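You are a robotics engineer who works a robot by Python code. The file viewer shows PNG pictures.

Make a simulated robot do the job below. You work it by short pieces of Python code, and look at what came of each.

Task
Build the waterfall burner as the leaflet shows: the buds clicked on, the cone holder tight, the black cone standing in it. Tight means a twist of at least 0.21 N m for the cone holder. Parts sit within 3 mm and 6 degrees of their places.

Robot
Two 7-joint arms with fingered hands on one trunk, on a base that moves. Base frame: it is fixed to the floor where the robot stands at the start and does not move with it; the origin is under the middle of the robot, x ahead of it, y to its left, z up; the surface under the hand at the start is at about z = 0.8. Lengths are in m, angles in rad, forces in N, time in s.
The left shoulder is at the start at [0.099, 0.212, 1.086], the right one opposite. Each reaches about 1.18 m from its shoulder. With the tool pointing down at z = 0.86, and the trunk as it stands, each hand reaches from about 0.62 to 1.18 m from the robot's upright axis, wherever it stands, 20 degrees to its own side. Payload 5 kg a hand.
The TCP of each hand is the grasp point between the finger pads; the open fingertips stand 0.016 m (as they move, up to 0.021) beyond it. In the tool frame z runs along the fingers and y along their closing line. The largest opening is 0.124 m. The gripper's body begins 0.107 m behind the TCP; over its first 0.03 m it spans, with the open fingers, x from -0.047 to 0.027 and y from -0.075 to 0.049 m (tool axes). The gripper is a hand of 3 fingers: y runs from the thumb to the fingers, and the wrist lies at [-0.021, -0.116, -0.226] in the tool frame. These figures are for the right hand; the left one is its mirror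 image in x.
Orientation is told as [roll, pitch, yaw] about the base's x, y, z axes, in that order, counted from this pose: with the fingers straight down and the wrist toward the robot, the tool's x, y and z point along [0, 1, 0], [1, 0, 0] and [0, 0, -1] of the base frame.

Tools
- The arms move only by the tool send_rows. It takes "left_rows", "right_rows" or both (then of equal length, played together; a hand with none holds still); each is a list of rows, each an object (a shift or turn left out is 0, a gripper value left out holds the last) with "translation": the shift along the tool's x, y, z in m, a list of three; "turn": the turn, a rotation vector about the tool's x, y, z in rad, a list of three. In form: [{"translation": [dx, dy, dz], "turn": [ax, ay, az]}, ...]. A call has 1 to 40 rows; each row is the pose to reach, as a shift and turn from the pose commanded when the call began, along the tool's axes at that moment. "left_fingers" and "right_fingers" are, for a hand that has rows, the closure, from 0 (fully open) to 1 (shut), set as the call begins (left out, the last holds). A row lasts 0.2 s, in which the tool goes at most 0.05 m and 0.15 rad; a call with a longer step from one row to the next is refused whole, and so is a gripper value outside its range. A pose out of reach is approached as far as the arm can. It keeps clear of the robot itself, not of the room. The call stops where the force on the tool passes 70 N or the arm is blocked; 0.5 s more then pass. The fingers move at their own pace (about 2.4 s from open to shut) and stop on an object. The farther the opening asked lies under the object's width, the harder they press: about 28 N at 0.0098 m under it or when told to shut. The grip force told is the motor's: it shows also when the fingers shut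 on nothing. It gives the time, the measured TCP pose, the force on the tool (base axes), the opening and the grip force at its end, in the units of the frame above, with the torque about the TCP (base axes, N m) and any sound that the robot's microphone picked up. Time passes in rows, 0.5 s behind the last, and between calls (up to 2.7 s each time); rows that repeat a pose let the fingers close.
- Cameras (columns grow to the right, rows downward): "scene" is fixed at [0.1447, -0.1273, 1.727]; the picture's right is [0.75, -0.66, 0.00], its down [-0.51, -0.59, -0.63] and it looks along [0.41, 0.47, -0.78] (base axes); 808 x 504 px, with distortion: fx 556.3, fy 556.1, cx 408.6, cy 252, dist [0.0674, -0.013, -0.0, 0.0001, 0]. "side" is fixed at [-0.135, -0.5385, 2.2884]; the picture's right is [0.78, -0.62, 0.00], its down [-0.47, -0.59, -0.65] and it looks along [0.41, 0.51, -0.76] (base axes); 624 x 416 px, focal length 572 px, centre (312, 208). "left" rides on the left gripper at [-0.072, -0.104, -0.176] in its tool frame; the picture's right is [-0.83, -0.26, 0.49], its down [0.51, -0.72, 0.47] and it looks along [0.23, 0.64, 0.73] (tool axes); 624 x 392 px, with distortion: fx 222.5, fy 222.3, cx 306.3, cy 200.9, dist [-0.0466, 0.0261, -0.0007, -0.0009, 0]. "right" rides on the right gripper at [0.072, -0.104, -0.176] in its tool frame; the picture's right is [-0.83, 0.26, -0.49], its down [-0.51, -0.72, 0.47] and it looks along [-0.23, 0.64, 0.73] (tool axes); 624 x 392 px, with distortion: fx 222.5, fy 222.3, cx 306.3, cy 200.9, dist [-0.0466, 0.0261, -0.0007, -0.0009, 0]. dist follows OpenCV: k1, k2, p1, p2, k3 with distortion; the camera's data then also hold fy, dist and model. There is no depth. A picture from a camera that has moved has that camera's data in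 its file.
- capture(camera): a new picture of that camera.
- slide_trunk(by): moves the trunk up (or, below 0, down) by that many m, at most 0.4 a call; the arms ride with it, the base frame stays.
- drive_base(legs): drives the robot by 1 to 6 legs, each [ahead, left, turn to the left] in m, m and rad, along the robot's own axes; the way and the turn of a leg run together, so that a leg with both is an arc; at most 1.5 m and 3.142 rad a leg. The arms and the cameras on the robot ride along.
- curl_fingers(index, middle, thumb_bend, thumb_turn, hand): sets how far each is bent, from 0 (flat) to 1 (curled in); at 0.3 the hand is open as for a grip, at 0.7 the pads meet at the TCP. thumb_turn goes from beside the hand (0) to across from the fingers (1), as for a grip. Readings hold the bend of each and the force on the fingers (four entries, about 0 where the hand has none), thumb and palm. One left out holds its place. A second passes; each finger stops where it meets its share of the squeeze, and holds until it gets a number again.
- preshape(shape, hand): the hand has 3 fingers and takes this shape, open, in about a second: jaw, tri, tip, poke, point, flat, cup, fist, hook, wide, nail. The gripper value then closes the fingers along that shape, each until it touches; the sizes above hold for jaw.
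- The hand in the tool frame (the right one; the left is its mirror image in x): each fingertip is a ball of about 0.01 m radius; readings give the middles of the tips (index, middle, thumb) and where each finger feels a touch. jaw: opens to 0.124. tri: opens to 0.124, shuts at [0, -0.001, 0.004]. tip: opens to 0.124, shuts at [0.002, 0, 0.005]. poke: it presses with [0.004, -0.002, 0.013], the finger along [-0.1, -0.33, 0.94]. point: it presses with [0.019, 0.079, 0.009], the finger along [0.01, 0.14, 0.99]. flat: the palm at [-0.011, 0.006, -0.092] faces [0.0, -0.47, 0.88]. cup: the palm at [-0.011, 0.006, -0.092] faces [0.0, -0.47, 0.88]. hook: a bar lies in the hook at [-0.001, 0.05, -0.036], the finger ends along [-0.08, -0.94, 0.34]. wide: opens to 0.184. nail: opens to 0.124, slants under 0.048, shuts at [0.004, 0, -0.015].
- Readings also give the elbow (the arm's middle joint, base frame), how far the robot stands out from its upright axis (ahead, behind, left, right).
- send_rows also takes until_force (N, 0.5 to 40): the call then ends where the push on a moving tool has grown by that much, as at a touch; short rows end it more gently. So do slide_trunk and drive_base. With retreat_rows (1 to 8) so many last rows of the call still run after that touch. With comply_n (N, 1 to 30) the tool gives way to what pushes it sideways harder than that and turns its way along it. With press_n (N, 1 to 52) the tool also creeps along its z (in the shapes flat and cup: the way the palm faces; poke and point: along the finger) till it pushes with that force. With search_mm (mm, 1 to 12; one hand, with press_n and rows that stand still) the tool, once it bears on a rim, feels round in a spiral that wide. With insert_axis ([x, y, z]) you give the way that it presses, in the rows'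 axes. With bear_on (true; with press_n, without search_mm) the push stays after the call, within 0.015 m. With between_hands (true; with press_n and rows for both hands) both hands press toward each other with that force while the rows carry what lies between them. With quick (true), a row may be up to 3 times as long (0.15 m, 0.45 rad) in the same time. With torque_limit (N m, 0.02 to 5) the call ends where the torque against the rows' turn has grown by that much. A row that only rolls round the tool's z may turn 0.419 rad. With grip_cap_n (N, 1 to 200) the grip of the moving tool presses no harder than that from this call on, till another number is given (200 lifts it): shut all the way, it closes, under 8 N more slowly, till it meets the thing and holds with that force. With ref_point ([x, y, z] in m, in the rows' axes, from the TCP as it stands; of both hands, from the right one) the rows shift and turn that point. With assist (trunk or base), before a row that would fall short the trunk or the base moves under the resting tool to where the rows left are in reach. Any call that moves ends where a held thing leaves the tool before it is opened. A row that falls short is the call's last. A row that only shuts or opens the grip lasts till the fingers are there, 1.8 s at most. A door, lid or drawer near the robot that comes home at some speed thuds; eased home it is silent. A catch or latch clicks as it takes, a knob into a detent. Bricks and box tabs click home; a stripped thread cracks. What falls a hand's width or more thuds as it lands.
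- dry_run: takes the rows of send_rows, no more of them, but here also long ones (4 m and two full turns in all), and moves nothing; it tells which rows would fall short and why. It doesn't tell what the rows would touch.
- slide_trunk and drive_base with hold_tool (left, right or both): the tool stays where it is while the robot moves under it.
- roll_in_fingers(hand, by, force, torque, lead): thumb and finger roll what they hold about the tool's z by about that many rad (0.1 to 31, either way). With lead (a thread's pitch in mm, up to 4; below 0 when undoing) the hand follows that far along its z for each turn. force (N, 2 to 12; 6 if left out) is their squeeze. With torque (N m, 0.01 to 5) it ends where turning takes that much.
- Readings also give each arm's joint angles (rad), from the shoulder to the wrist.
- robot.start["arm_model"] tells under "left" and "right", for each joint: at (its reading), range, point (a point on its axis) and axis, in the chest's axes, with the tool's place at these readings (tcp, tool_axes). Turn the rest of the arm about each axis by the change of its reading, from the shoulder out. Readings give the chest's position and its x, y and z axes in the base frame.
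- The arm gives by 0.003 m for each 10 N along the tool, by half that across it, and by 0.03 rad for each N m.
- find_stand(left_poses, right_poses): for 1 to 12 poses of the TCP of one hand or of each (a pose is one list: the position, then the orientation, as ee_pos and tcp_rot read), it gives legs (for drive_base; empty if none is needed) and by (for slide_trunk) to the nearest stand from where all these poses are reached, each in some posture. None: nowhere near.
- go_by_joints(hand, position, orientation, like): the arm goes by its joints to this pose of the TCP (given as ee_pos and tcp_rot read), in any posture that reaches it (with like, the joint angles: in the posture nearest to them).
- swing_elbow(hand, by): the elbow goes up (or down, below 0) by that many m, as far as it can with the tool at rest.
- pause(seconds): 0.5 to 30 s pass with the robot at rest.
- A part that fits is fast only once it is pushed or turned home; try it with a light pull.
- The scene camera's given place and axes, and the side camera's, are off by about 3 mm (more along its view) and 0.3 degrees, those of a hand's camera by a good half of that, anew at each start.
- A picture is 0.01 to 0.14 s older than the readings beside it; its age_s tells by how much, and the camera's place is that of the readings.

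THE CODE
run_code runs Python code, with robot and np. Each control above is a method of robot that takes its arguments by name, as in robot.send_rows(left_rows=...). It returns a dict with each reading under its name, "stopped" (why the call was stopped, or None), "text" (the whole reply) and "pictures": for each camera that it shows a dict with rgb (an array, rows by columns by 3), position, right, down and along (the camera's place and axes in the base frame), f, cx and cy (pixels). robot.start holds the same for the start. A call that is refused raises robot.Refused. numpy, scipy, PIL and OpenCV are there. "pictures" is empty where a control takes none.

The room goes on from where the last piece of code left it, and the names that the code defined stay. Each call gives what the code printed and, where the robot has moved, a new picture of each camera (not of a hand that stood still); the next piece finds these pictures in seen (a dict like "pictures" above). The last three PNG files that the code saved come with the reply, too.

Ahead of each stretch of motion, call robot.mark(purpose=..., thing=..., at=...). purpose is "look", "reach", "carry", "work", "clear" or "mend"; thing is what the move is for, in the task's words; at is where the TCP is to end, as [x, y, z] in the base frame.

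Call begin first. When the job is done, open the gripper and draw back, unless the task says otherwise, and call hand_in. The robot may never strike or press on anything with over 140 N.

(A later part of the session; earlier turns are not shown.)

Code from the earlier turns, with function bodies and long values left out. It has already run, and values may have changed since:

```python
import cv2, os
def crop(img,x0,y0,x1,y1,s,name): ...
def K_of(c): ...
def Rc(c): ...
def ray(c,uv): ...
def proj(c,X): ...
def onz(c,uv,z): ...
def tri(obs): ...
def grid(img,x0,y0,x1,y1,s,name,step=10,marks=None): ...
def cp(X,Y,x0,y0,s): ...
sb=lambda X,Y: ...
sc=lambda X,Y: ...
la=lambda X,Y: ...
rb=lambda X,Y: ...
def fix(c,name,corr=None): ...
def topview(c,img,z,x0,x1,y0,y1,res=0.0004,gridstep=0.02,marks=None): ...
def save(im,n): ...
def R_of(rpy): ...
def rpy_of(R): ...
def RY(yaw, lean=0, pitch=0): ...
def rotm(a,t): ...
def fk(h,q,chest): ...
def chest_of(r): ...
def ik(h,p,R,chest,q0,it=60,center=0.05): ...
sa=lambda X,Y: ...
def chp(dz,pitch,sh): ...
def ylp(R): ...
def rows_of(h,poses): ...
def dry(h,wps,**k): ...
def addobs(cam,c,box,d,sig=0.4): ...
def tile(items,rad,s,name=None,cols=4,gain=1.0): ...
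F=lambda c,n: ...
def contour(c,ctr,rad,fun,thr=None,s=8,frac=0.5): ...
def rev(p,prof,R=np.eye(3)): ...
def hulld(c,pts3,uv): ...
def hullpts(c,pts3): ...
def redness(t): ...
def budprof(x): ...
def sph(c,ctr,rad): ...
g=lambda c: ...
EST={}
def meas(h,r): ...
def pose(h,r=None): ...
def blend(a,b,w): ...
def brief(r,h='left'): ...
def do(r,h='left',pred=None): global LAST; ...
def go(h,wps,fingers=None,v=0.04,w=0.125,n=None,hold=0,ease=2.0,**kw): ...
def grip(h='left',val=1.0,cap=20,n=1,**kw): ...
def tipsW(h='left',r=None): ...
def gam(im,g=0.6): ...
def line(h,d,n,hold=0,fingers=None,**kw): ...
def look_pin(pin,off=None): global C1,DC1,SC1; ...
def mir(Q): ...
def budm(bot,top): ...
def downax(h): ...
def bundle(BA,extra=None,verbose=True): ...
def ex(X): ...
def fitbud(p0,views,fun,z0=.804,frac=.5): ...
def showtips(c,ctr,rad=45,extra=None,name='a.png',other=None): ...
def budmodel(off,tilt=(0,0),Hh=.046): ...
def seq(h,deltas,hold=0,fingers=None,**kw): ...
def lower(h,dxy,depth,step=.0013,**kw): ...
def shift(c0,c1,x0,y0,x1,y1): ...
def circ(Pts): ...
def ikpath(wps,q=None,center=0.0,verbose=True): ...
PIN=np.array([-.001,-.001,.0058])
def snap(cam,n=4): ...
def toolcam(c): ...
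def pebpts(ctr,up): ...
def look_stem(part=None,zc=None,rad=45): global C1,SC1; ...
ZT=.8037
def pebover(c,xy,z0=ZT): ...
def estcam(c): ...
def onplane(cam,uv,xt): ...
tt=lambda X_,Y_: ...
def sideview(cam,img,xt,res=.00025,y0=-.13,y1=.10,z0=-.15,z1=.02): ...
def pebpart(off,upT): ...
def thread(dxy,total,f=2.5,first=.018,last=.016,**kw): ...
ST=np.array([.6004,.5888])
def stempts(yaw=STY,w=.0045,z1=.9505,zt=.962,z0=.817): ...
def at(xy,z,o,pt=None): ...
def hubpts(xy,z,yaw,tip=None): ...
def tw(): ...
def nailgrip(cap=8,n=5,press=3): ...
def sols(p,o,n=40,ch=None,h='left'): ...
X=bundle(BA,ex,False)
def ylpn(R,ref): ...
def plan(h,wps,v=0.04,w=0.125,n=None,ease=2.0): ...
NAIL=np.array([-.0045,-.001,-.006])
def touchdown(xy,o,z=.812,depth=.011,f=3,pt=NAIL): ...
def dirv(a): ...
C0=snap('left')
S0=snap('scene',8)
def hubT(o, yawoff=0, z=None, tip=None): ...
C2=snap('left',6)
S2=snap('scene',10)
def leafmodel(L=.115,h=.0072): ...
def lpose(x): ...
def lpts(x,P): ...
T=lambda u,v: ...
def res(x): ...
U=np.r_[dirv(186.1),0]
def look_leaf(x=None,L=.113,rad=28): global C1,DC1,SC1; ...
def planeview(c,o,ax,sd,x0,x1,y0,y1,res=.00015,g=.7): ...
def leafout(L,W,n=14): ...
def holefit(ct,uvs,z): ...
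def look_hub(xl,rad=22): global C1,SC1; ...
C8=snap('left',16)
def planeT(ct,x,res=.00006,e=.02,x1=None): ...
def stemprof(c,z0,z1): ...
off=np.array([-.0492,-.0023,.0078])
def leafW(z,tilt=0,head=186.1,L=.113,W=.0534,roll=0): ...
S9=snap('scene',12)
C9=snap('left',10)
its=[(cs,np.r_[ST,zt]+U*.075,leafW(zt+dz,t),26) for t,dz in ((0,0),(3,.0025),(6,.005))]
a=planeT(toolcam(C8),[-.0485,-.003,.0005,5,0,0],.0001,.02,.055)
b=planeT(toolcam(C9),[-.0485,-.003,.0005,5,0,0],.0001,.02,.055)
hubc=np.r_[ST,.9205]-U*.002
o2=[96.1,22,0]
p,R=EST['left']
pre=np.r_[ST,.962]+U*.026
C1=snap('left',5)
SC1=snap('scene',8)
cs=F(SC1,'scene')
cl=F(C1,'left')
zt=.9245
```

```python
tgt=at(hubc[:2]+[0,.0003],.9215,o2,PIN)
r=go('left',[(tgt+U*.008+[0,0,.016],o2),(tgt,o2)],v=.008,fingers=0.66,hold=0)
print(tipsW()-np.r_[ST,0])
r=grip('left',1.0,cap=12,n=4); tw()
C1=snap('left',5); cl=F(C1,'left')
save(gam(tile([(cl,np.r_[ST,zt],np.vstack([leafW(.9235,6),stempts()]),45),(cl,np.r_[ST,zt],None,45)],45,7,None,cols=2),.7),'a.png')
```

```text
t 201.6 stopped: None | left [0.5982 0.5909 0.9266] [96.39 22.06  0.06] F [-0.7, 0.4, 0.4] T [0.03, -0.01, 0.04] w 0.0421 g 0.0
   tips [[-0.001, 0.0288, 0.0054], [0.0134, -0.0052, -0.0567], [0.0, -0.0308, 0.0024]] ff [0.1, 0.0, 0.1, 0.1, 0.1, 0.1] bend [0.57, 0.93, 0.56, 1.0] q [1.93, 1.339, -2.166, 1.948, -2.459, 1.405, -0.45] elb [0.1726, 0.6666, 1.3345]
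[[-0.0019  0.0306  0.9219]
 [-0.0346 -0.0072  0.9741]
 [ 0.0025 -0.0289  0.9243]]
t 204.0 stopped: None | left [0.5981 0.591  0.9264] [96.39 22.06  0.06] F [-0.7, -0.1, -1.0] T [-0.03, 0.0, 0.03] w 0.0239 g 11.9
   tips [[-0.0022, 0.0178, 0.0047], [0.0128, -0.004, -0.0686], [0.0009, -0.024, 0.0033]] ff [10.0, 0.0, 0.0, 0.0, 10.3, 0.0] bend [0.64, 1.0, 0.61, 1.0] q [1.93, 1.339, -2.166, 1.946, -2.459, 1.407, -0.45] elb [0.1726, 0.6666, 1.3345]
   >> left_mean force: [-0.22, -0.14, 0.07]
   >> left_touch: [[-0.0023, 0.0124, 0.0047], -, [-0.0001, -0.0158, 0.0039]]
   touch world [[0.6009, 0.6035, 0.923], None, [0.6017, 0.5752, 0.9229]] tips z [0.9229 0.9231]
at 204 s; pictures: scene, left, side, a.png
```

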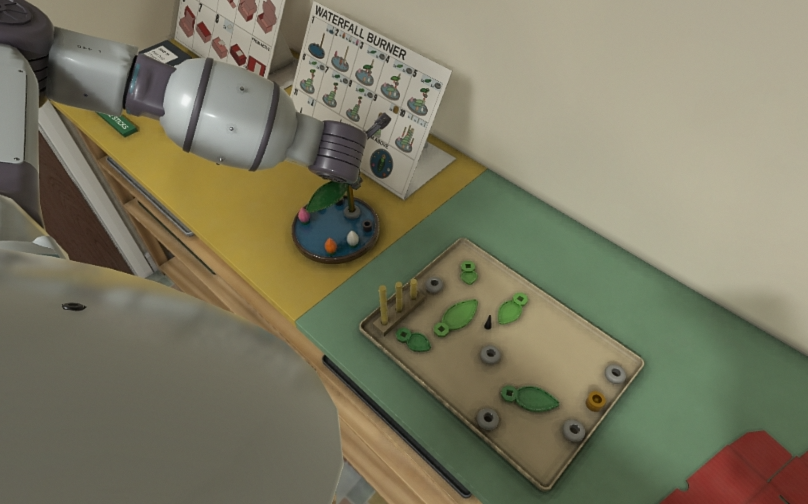

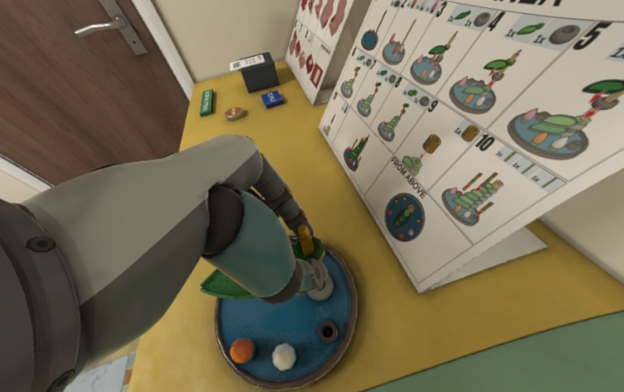

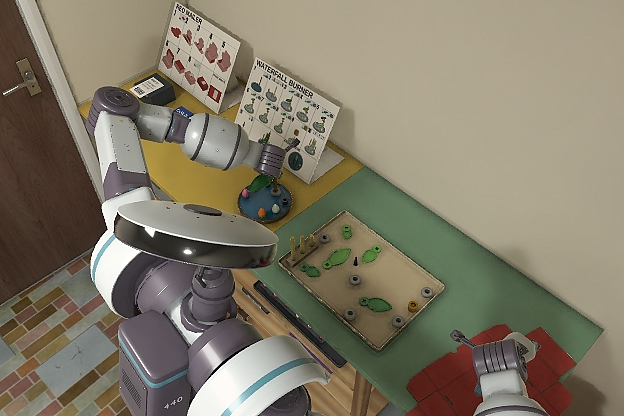

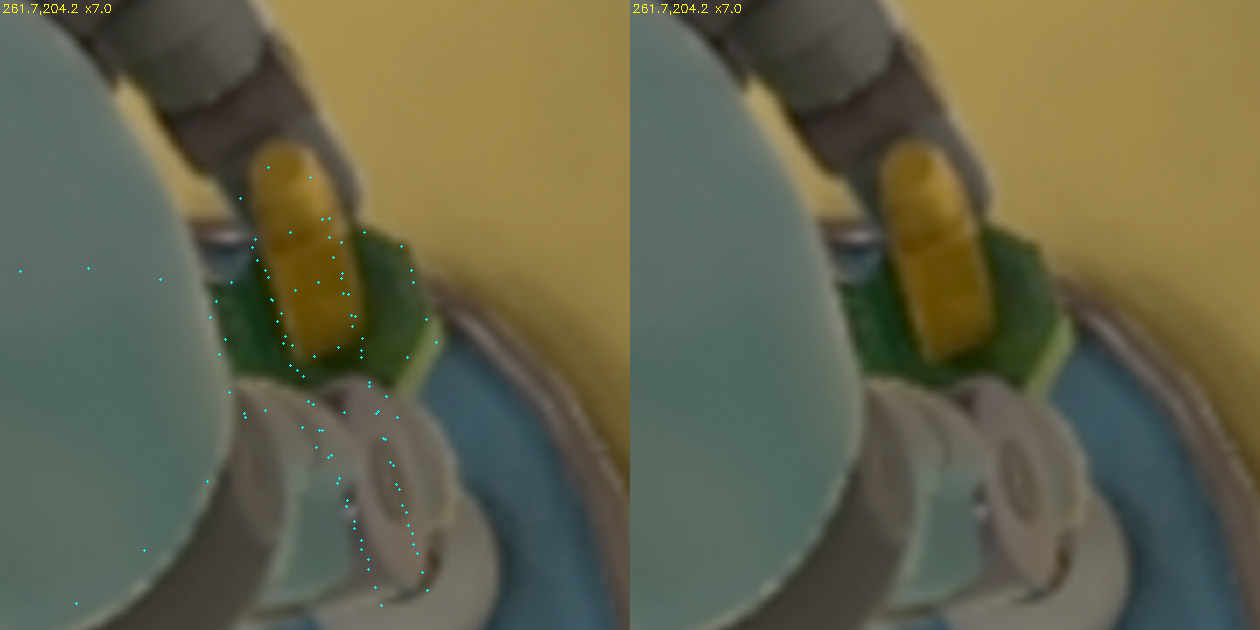

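```python
p,R=EST['left']; pv=np.array([-.001,-.002,.005]); c0=p+R@pv
robot.mark(purpose='carry',thing='largest leaf',at=(p-[0,0,.085]).round(4).tolist())
zs=[.001,.003,.006,.01]+list(np.arange(.015,.077,.005))+list(np.arange(.078,.093,.002))
ps=[]
for i,z in enumerate(zs):
    o=[96.2,22-3*min(1,(i+1)/4),0]; ps.append((c0+[0,.0004,-z]-RY(*o)@pv,RY(*o)))
r=do(robot.send_rows(left_rows=rows_of('left',ps),until_force=6.5),'left',ps[-1]); tw()
p,R=EST['left']; print('pinch z',(p+R@pv))
C1=snap('left',5); cl=F(C1,'left'); SC1=snap('scene',8); cs=F(SC1,'scene'); zt=(p+R@pv)[2]+.001
save(gam(tile([(cl,np.r_[ST,zt],np.vstack([leafW(zt,3),stempts()]),70),(cs,np.r_[ST,zt]+U*.03,np.vstack([leafW(zt,3),stempts()]),40)],70,5,None,cols=2),.7),'a.png')
```

```text
t 209.8 stopped: stopped in row 25 (left hand): the force on the tool changed by as much as was asked; the commanded pose now lies on the row's line, as far along as the tool got | left [0.5999 0.5914 0.8406] [96.06 19.08 -0.24] F [0.0, -1.1, 1.3] T [-0.03, -0.01, 0.01] w 0.0242 g 11.8
   tips [[-0.0022, 0.0178, 0.0047], [0.0126, -0.0031, -0.071], [0.0009, -0.024, 0.0033]] ff [9.8, 0.1, 0.0, 0.1, 11.0, 0.0] bend [0.64, 1.0, 0.61, 1.0] q [1.784, 1.23, -2.192, 1.815, -2.47, 1.302, -0.375] elb [0.2179, 0.6514, 1.3115]
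   >> left_touch: [[-0.0022, 0.0112, 0.0051], -, [-0.0003, -0.0166, 0.0037]]
   >> stopped in row 25 (left hand): the force on the tool changed by as much as was asked; the commanded pose now lies on the row's line, as far along as the tool got
   touch world [[0.6024, 0.603, 0.8365], None, [0.6032, 0.5751, 0.8371]] tips z [0.8369 0.8371]
pinch z [0.6027 0.5897 0.8362]
at 210 s; pictures: scene, left, side, a.png
```

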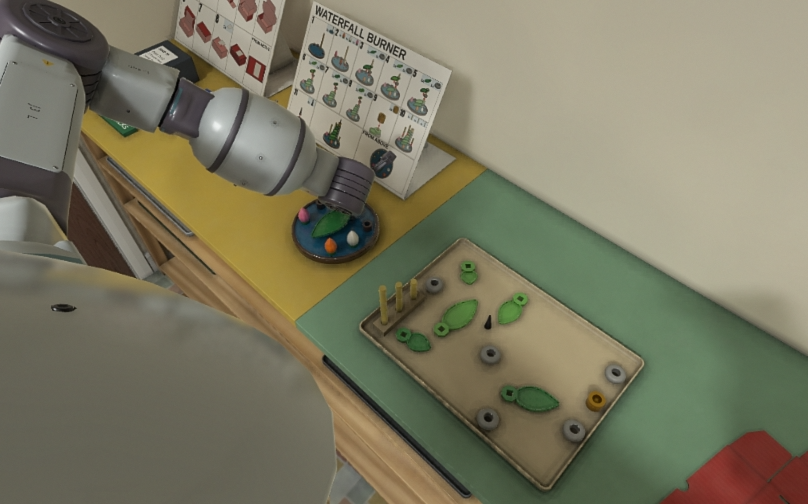

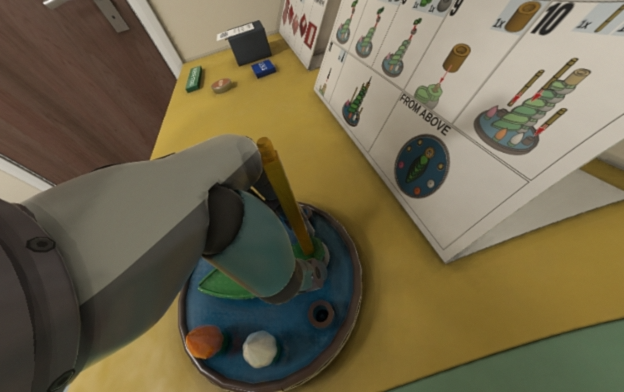

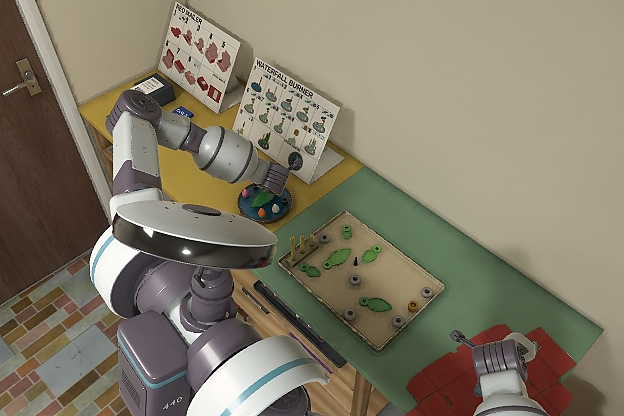

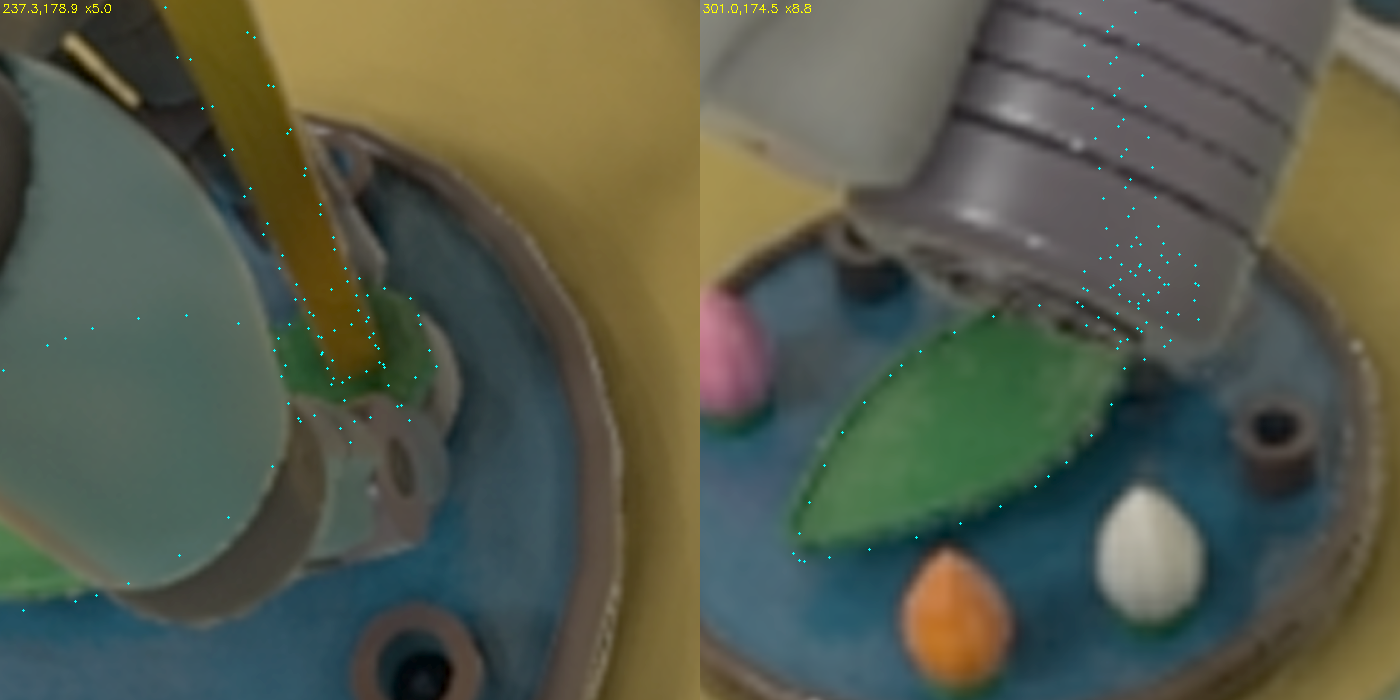

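```python
def secview(cam,p,R,axis,val,a0,a1,b0,b1,res=.00025):
    aa=np.arange(a0,a1,res);bb=np.arange(b0,b1,res);BB,AA=np.meshgrid(bb,aa,indexing='ij')
    if axis=='x': Q=np.c_[np.full(AA.size,val),AA.ravel(),BB.ravel()]
    elif axis=='y': Q=np.c_[AA.ravel(),np.full(AA.size,val),BB.ravel()]
    else: Q=np.c_[AA.ravel(),BB.ravel(),np.full(AA.size,val)]
    uv=proj(cam,Q@R.T+p).astype(np.float32)
    im=gam(cv2.remap(cam['rgb'],uv[:,0].reshape(AA.shape),uv[:,1].reshape(AA.shape),cv2.INTER_CUBIC),.6).copy()
    for y in np.arange(a0,a1,.01):
        cv2.putText(im,'%d'%round(y*1000),(int((y-a0)/res)-8,10),0,.3,(255,255,0),1)
        for z in np.arange(b0,b1,.01): cv2.circle(im,(int(round((y-a0)/res)),int(round((z-b0)/res))),1,(255,255,0),-1)
    for z in np.arange(b0,b1,.01): cv2.putText(im,'%d'%round(z*1000),(0,int((z-b0)/res)+4),0,.3,(255,255,0),1)
    return im
p0,R0_=C0['est']; p2,R2_=C2['est']
a=secview(F(S2,'scene'),p2,R2_,'x',.026,-.08,.09,-.12,.02)
b=secview(F(S0,'scene'),p0,R0_,'y',.05,-.07,.10,-.12,.02)
save(np.hstack([a,b]),'a.png')
im=tile([(F(S2,'scene'),p2+[0,0,.04],None,40),(F(S0,'scene'),p0+[0,0,.04],None,44)],40,8,None,cols=2); save(gam(im,.6),'b.png')
```

```text
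at 210 s; pictures: a.png, b.png
```

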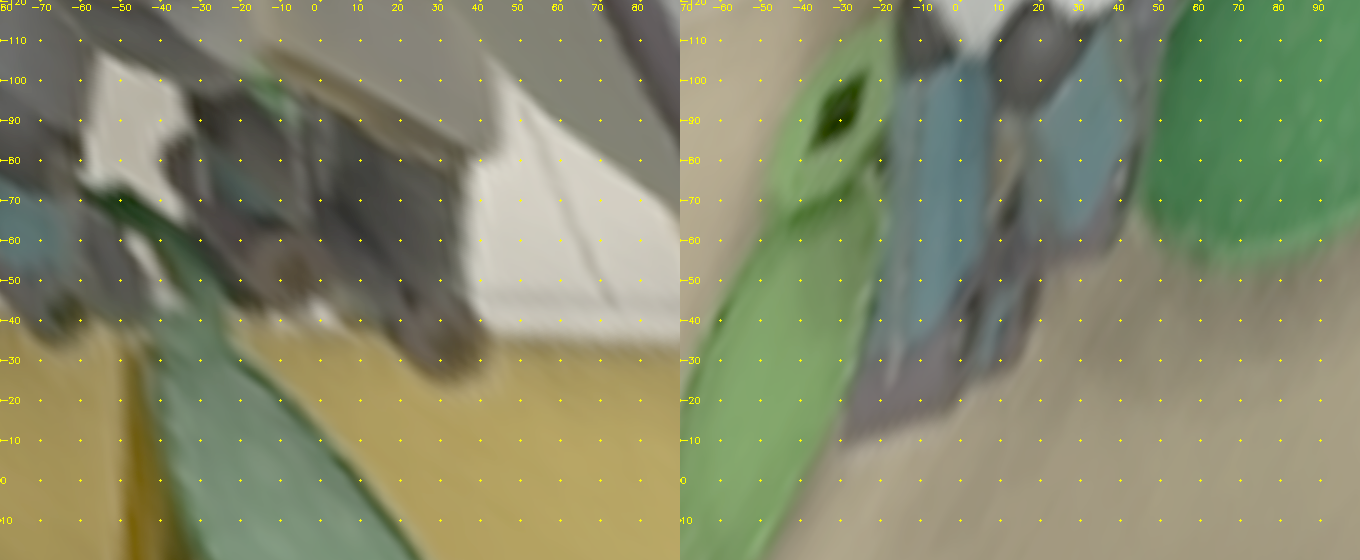

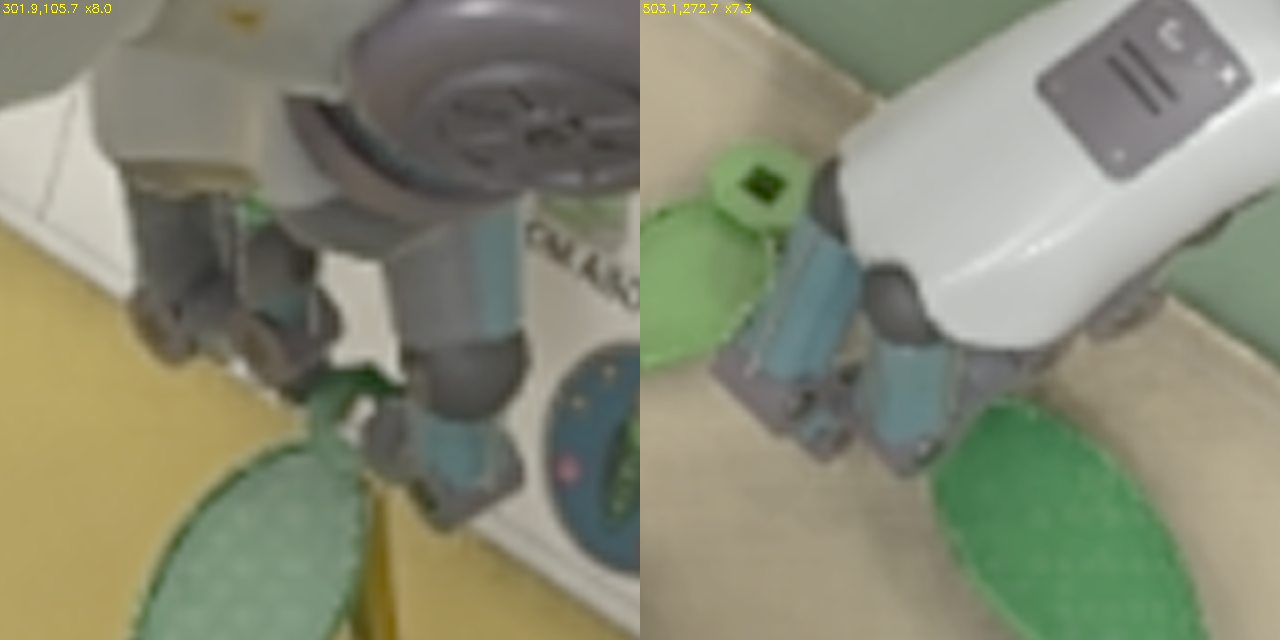

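```python
p,R=EST['left']
P2=X['P2'][:2]; oP=[96,22,-1]
hovP=at(P2,.875,oP,NAIL)
robot.mark(purpose='clear',thing='largest leaf',at=(p+[0,0,.145]).round(4).tolist())
r=seq('left',[[0,0,0],[0,0,.0005],[0,0,.003],[0,0,.012],[0,0,.03],[0,0,.06]],fingers=0.62)
robot.mark(purpose='reach',thing='second pebble',at=at(P2,ZT,oP,NAIL).round(4).tolist())
p,R=EST['left']
wp=[(p+[-.002,0,.06],[96,20,0]),(np.array([.60,.56,1.0]),[96,21,0]),(np.array([.625,.33,1.0]),oP),(np.array([.59,.17,.93]),oP),(hovP,oP)]
ikpath([('a',p_,o_) for p_,o_ in wp])
ps=plan('left',wp,v=.04)
for pp,RR in ps: print(pp.round(3),end=' ')
C1=snap('left',5); SC1=snap('scene',8); cs=F(SC1,'scene');cl=F(C1,'left'); zt=.8378
save(gam(tile([(cl,np.r_[ST,zt],np.vstack([leafW(zt,3),stempts()]),70),(cs,np.r_[ST,zt]+U*.03,np.vstack([leafW(zt,3),stempts()]),40)],70,5,None,cols=2),.7),'a.png')
```

```text
t 212.6 stopped: None | left [0.5997 0.5928 0.8979] [96.05 19.08 -0.12] F [-0.1, 0.4, 1.0] T [0.01, 0.0, -0.02] w 0.0479 g 0.1
   tips [[0.0003, 0.0338, 0.0048], [0.0124, -0.0052, -0.0565], [-0.0002, -0.035, 0.0031]] ff [0.0, 0.0, 0.0, 0.1, 0.1, 0.0] bend [0.54, 0.93, 0.54, 1.0] q [1.855, 1.3, -2.14, 1.89, -2.436, 1.384, -0.468] elb [0.1898, 0.6644, 1.3275]
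a err 0.0000 margin 0.43 [ 1.94  1.37 -2.1   1.96 -2.41  1.46 -0.55] elbow [0.16 0.67 1.34]
a err 0.0000 margin 0.46 [ 1.99  1.36 -2.07  2.03 -2.37  1.55 -0.53] elbow [0.17 0.67 1.35]
a err 0.0000 margin 0.19 [ 1.9   0.92 -1.99  2.1  -2.21  1.82 -0.12] elbow [0.35 0.57 1.35]
a err 0.0000 margin 0.08 [ 1.73  0.59 -1.96  2.05 -2.14  1.92  0.19] elbow [0.45 0.45 1.29]
a err 0.0000 margin 0.09 [ 1.64  0.52 -1.99  1.98 -2.2   1.89  0.24] elbow [0.45 0.42 1.25]
[0.599 0.593 0.908] [0.598 0.593 0.938] [0.598 0.587 0.976] [0.6   0.557 1.   ] [0.605 0.517 1.   ] [0.61  0.478 1.   ] [0.616 0.439 1.   ] [0.621 0.399 1.   ] [0.624 0.359 1.   ] [0.625 0.319 1.   ] [0.62  0.28  0.993] [0.612 0.243 0.98 ] [0.603 0.209 0.963] [0.593 0.178 0.94 ] [0.585 0.159 0.906] [0.581 0.151 0.878] [0.58  0.149 0.868]
at 213 s; pictures: scene, left, side, a.png
```

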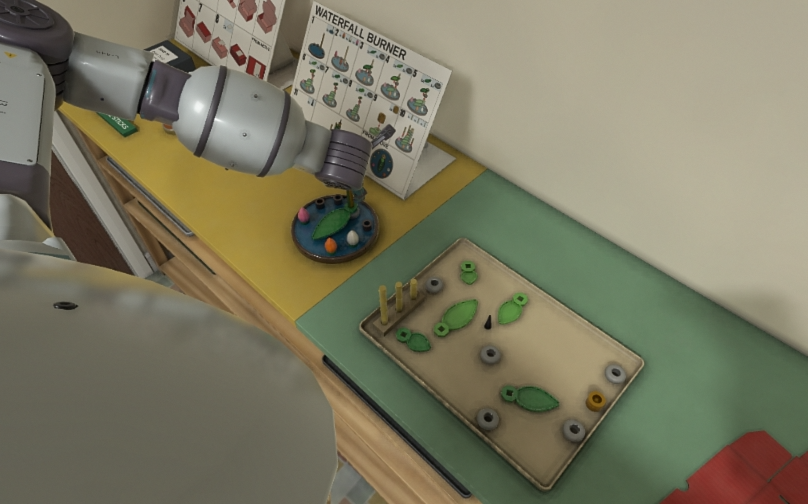

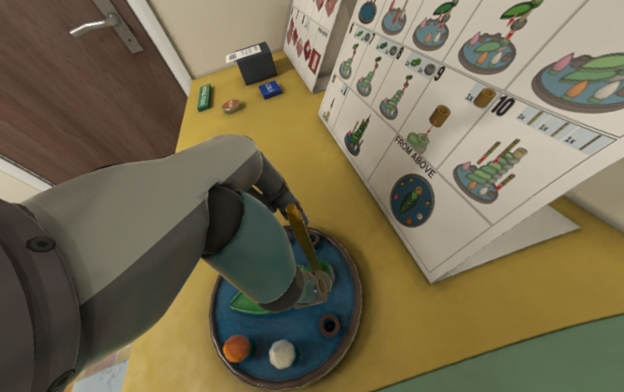

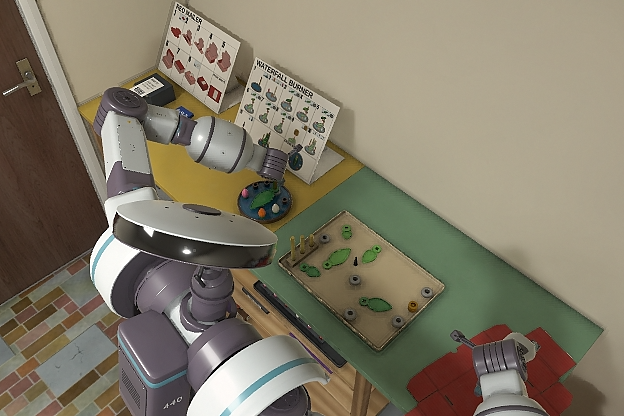

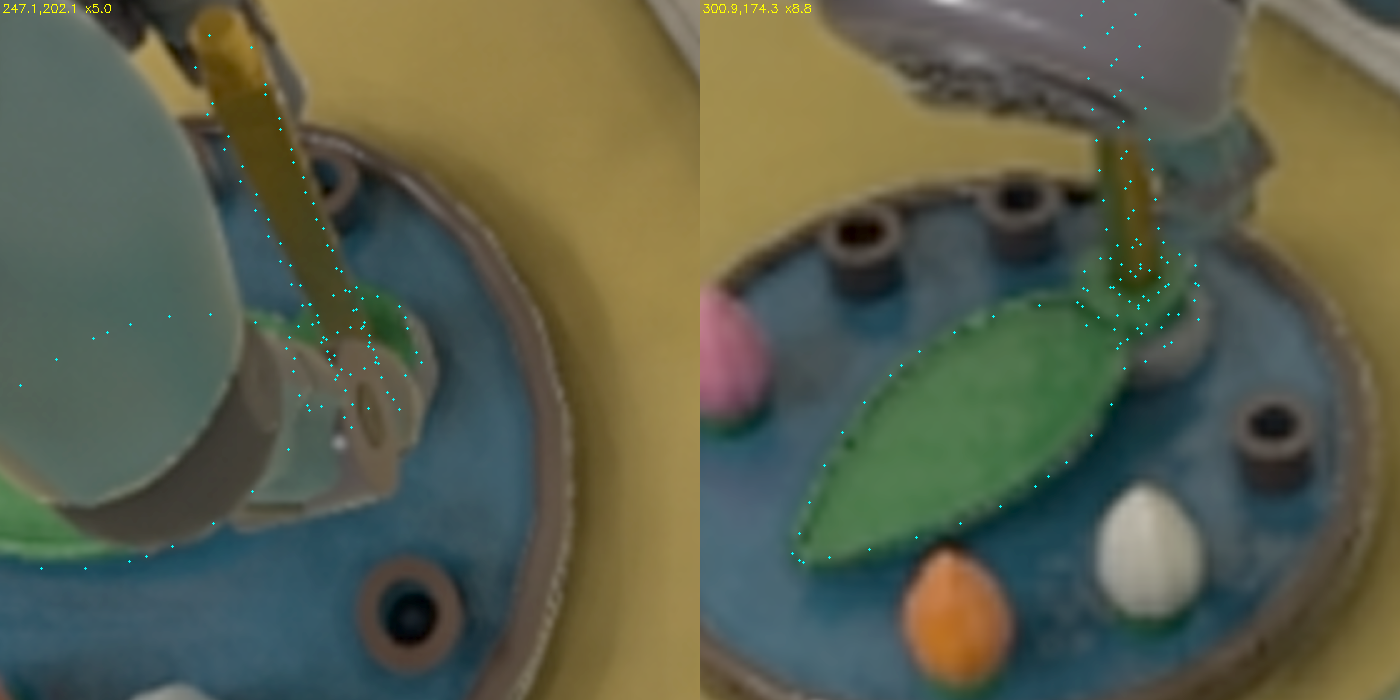

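```python
oP=[140,22,-1]; p,R=EST['left']
hovP=at(P2,.885,oP,NAIL)
wp=[(p+[-.002,0,.065],[96,20,0]),(np.array([.60,.555,1.0]),[100,21,0]),(np.array([.625,.33,.98]),[122,22,-1]),(np.array([.59,.175,.92]),[138,22,-1]),(hovP,oP)]
ikpath([('a',p_,o_) for p_,o_ in wp])
r=go('left',wp,v=.04,fingers=0.3)
r=do(robot.preshape(shape='nail',hand='left'))
r=go('left',[(at(P2,.828,oP,NAIL),oP)],v=.011,fingers=0.64,hold=1)
def look_peb(xy,rad=45):
    global C1,SC1
    C1=snap('left',5); SC1=snap('scene',6); cl=estcam(C1); cs=F(SC1,'scene'); p,R=EST['left']
    ctr=np.r_[xy,.812]; nl=np.array([p+R@NAIL])
    save(gam(tile([(cl,ctr,np.vstack([pebover(cl,xy),nl]),rad),(cs,ctr,np.vstack([pebover(cs,xy),nl]),rad*.7)],rad,330/rad,None,cols=2),.7),'a.png')
look_peb(P2)
```

```text
a err 0.0000 margin 0.43 [ 1.95  1.37 -2.1   1.96 -2.4   1.46 -0.55] elbow [0.16 0.67 1.34]
a err 0.0000 margin 0.41 [ 1.98  1.33 -2.06  2.02 -2.34  1.6  -0.46] elbow [0.18 0.67 1.35]
a err 0.0000 margin 0.06 [ 1.83  0.81 -1.92  1.91 -1.94  1.95  0.24] elbow [0.39 0.53 1.33]
a err 0.0001 margin 0.00 [ 1.66  0.5  -1.84  1.74 -1.7   2.01  0.7 ] elbow [0.46 0.41 1.26]
a err 0.0000 margin 0.00 [ 1.6   0.44 -1.85  1.68 -1.71  1.97  0.75] elbow [0.47 0.38 1.23]
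t 216.4 stopped: None | left [0.5788 0.148  0.8786] [139.79  22.    -1.11] F [-0.3, -0.2, 0.0] T [-0.04, 0.01, 0.02] w 0.0841 g 0.0
   tips [[-0.0003, 0.053, 0.0047], [0.0124, -0.0052, -0.0565], [0.0004, -0.0534, 0.0043]] ff [0.0, 0.0, 0.1, 0.0, 0.0, 0.0] bend [0.42, 0.93, 0.43, 0.99] q [1.775, 0.375, -2.072, 1.686, -1.552, 1.798, 0.77] elb [0.4871, 0.3536, 1.2965]
t 217.3 stopped: None | left [0.5788 0.1475 0.8783] [139.84  21.83  -0.99] F [-0.2, 0.2, 0.3] T [0.02, 0.0, 0.0] w 0.117 g 0.0
   tips [[0.0001, 0.0703, 0.0029], [0.0124, -0.0052, -0.0565], [0.0001, -0.0716, 0.0009]] ff [0.1, 0.0, 0.1, 0.0, 0.0, 0.0] bend [0.3, 0.93, 0.34, 0.98] q [1.775, 0.375, -2.072, 1.686, -1.553, 1.798, 0.768] elb [0.4871, 0.3536, 1.2965]
t 219.5 stopped: None | left [0.5812 0.1467 0.8207] [140.33  21.88  -1.05] F [-0.9, 0.6, 0.1] T [-0.03, -0.01, 0.03] w 0.0437 g 0.0
   tips [[-0.0027, 0.0309, -0.0149], [0.0126, -0.0036, -0.0577], [-0.0028, -0.0325, -0.0161]] ff [0.0, 0.1, 0.1, 0.0, 0.0, 0.0] bend [0.67, 0.93, 0.47, 1.0] q [1.696, 0.346, -2.096, 1.599, -1.604, 1.747, 0.752] elb [0.4897, 0.3457, 1.2606]
at 220 s; pictures: scene, left, side, a.png
```

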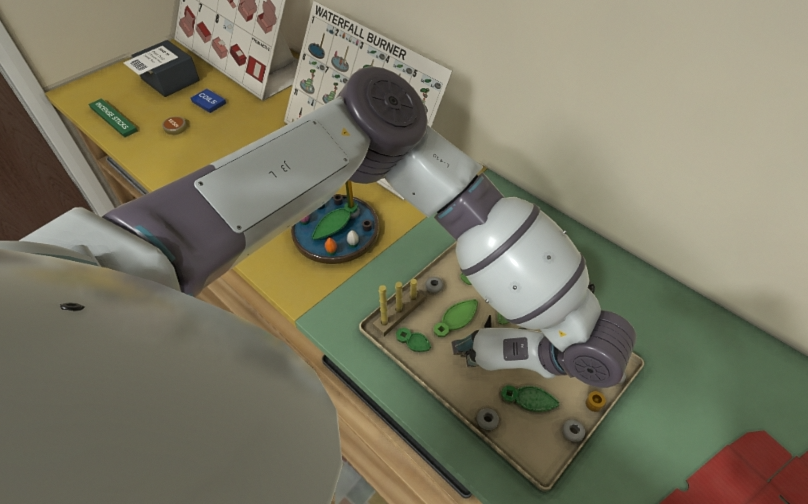

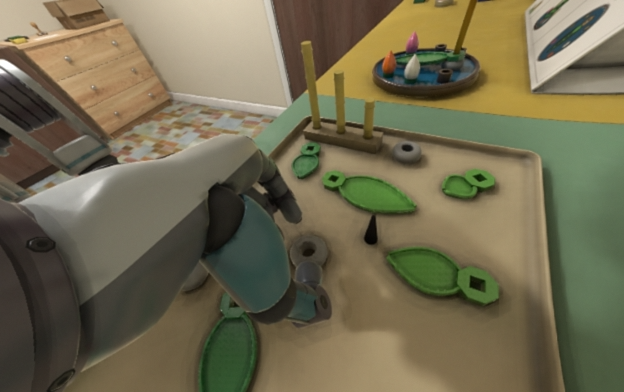

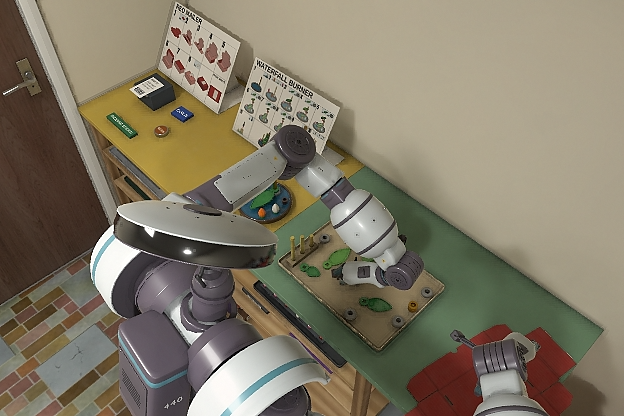

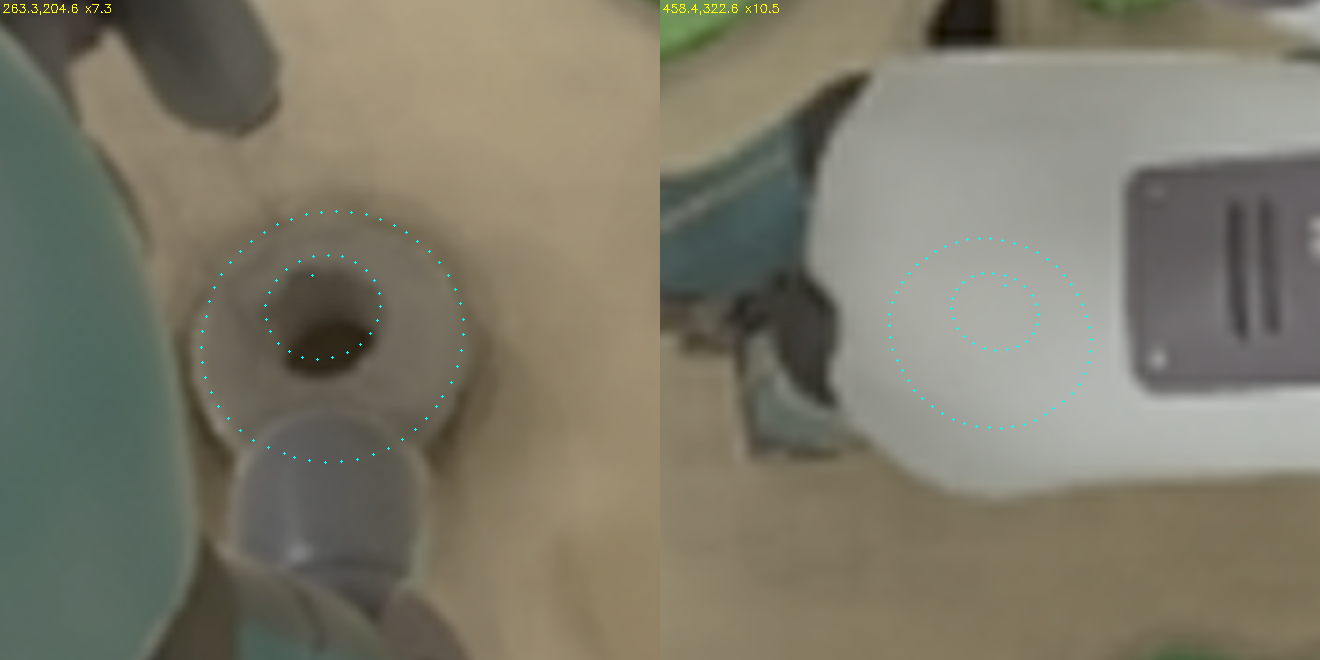

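```python
CP2=C1
def corr_xy(c,xy,z,duv):
    P=np.r_[xy,z]; return onz(c,proj(c,P)+np.array(duv),z)[:2]
xy=corr_xy(estcam(C1),P2,.811,np.array([-4,11])/7.33); print(xy-P2)
r=touchdown(xy,oP)
r=nailgrip(cap=6,n=6,press=3)
```

```text
[ 0.0005 -0.0016]
t 221.8 stopped: stopped in row 9 (left hand): the force on the tool changed by as much as was asked; the commanded pose now lies on the row's line, as far along as the tool got | left [0.5811 0.1469 0.8001] [140.33  21.88  -1.05] F [0.2, -0.7, 1.4] T [0.0, -0.02, 0.01] w 0.0446 g 0.0
   tips [[-0.0033, 0.0322, -0.0154], [0.0134, -0.0052, -0.0567], [-0.0029, -0.0335, -0.0169]] ff [0.0, 0.1, 0.1, 0.0, 0.3, 0.1] bend [0.65, 0.93, 0.47, 1.0] q [1.674, 0.326, -2.117, 1.564, -1.613, 1.719, 0.744] elb [0.4881, 0.3334, 1.2525]
   >> left_touch: [-, -, [0.0026, -0.0343, -0.0057]]
   >> stopped in row 9 (left hand): the force on the tool changed by as much as was asked; the commanded pose now lies on the row's line, as far along as the tool got
   touch world [None, None, [0.6048, 0.1216, 0.8038]] tips z [0.8162 0.8163]
t 224.6 stopped: None | left [0.581  0.1463 0.8   ] [140.37  21.88  -0.93] F [0.8, -0.1, 3.0] T [-0.04, -0.05, -0.02] w 0.0276 g 5.8
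   tips [[-0.005, 0.0236, -0.0156], [0.0127, -0.0027, -0.0713], [-0.0034, -0.0257, -0.0155]] ff [6.7, 0.0, 0.0, 0.0, 9.5, 0.1] bend [0.72, 1.0, 0.5, 1.0] q [1.672, 0.325, -2.117, 1.564, -1.614, 1.717, 0.745] elb [0.4867, 0.3329, 1.2486]
   >> left_mean force: [0.79, -0.17, 3.02]
   >> left_touch: [[-0.0062, 0.0162, -0.0142], -, [-0.004, -0.0197, -0.0107]]
   touch world [[0.5689, 0.1568, 0.8157], None, [0.5962, 0.1335, 0.8111]] tips z [0.8167 0.8153]
at 225 s; pictures: scene, left, side
```

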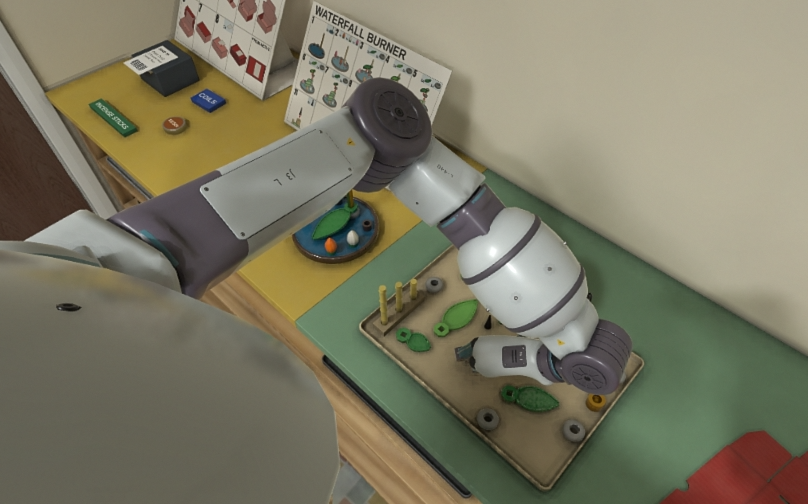

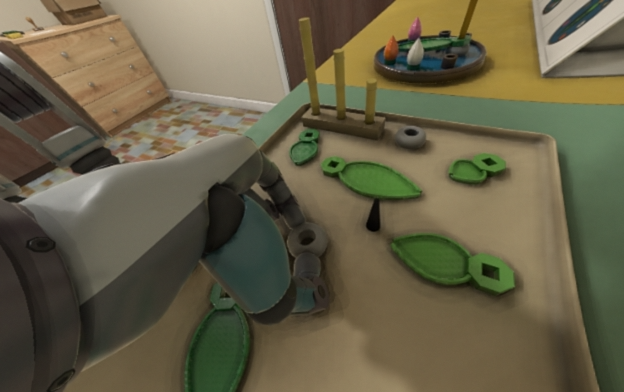

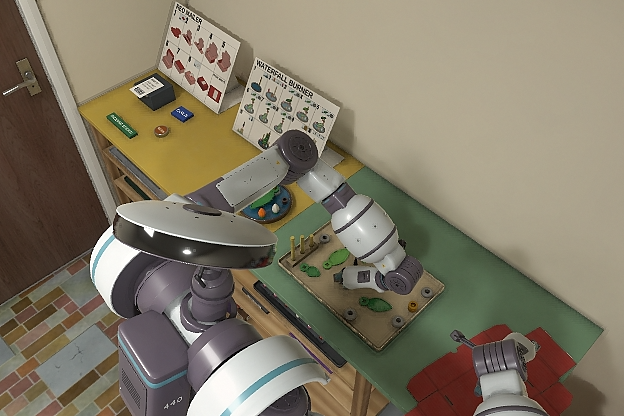

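```python
Ca=snap('left',4)
robot.mark(purpose='carry',thing='second pebble',at=[.599,.588,.834])
r=seq('left',[[0,0,d] for d in (.001,.003,.006,.010,.016,.023)]); tw()
Cb=snap('left',5); p,R=EST['left']
off=np.array([-.003,-.0025,-.0118]); upT=R.T@[0,0,1.]
save(gam(tile([(toolcam(Ca),off,pebpart(off,upT),30),(toolcam(Cb),off,pebpart(off,upT),30)],30,11,None,cols=2),.6),'a.png')
```

```text
t 226.3 stopped: None | left [0.5813 0.1461 0.8212] [140.33  21.88  -1.05] F [0.4, 0.3, 0.6] T [-0.05, -0.01, 0.03] w 0.0274 g 6.6
   tips [[-0.005, 0.0236, -0.0156], [0.0127, -0.0027, -0.0713], [-0.0034, -0.0257, -0.0155]] ff [6.2, 0.0, 0.1, 0.0, 6.9, 0.0] bend [0.72, 1.0, 0.5, 1.0] q [1.7, 0.34, -2.105, 1.597, -1.597, 1.74, 0.752] elb [0.4871, 0.3415, 1.263]
   >> left_touch: [[-0.0073, 0.0164, -0.0144], -, [-0.006, -0.0177, -0.013]]
   touch world [[0.5695, 0.1575, 0.8384], None, [0.5955, 0.1354, 0.8361]] tips z [0.8388 0.8373]
at 226 s; pictures: scene, left, side, a.png
```

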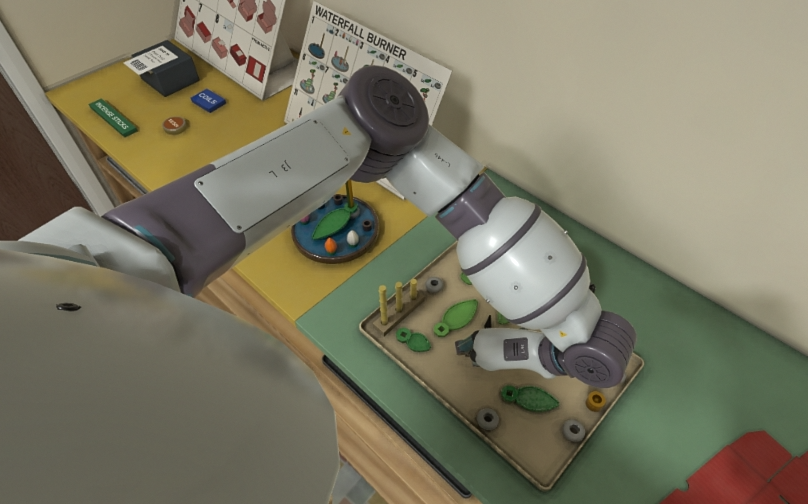

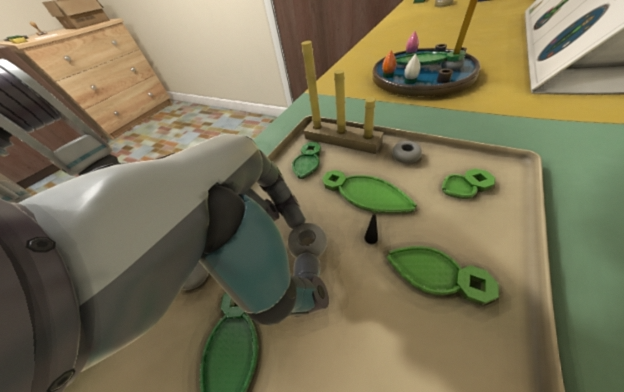

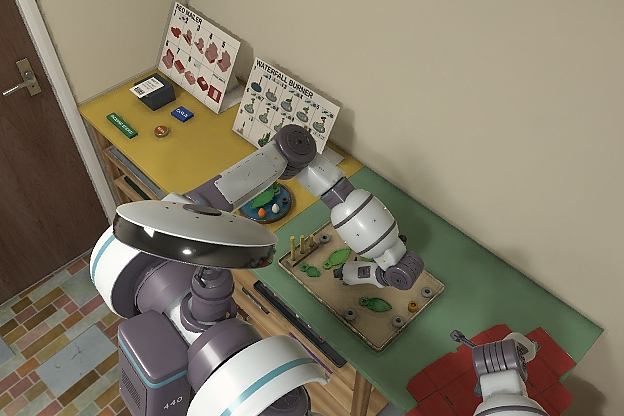

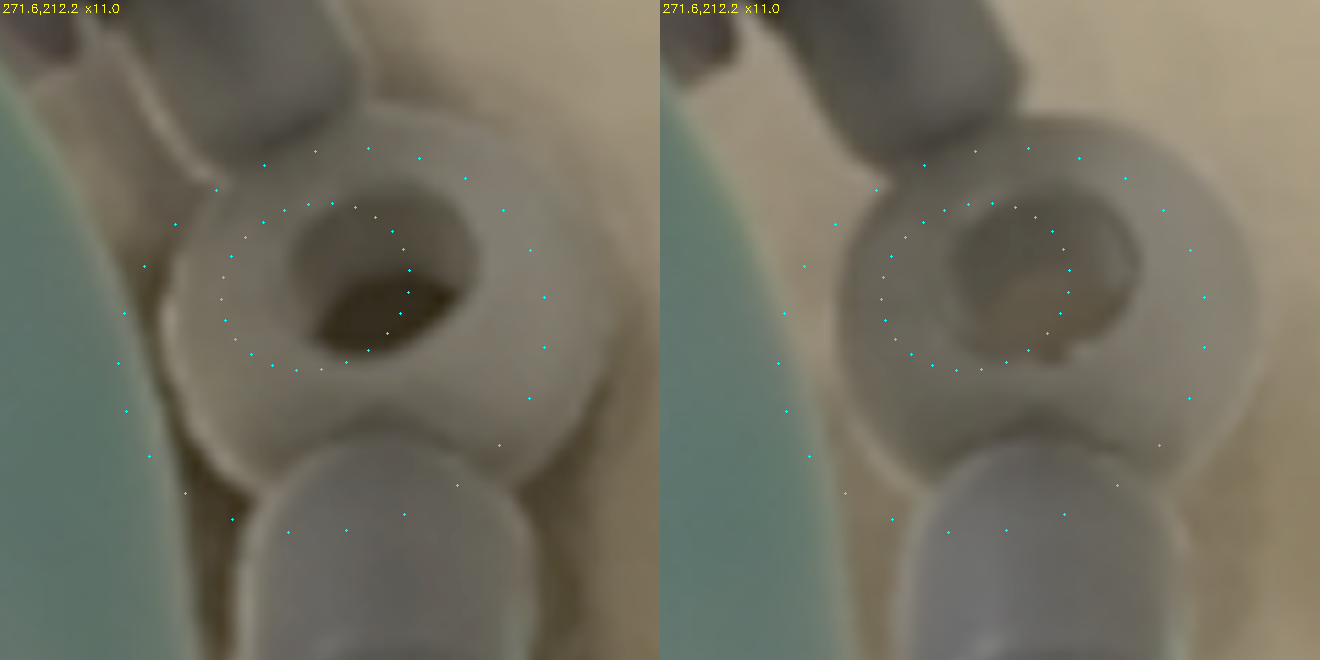

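```python
def peboff(Ca,uvtop):
    pa,Ra=Ca['est']; P=onz(estcam(Ca),np.array(uvtop),ZT+.0148)-[0,0,.0073]; return Ra.T@(P-pa)
off=peboff(Ca,np.array([385,272])/11+[271.6,212.2]); print(off)
save(gam(tile([(toolcam(Cb),off,pebpart(off,upT),30)],30,11,None,cols=1),.6),'b.png')
oS=[135,22,-1]; p,R=EST['left']
tgt=at(ST,.9745,oS,off)
wp=[(p+[0,.008,.05],[140,22,-1]),(np.array([.62,.30,.965]),[138,22,-1]),(np.array([.612,.50,.985]),oS),(tgt+[0,-.008,.008],oS),(tgt,oS)]
r=go('left',wp,v=.036,ease=2.5,hold=1)
look_stem(pebpart(off,upT))
```

```text
[-0.0078 -0.0028 -0.009 ]
t 230.6 stopped: None | left [0.5976 0.5881 0.9631] [134.9   22.29  -0.99] F [0.1, -0.3, -0.1] T [0.02, -0.02, 0.0] w 0.0276 g 6.2
   tips [[-0.005, 0.0236, -0.0156], [0.0127, -0.0027, -0.0713], [-0.0034, -0.0257, -0.0155]] ff [5.8, 0.0, 0.0, 0.1, 6.4, 0.1] bend [0.72, 1.0, 0.5, 1.0] q [2.03, 1.112, -2.232, 1.763, -1.984, 1.724, 0.045] elb [0.2713, 0.6298, 1.3713]
   >> left_touch: [[-0.0076, 0.016, -0.0133], -, [-0.0054, -0.0175, -0.013]]
part centre - stem [ 0.001  -0.      0.9744]
at 231 s; pictures: scene, left, side, b.png, a.png
```

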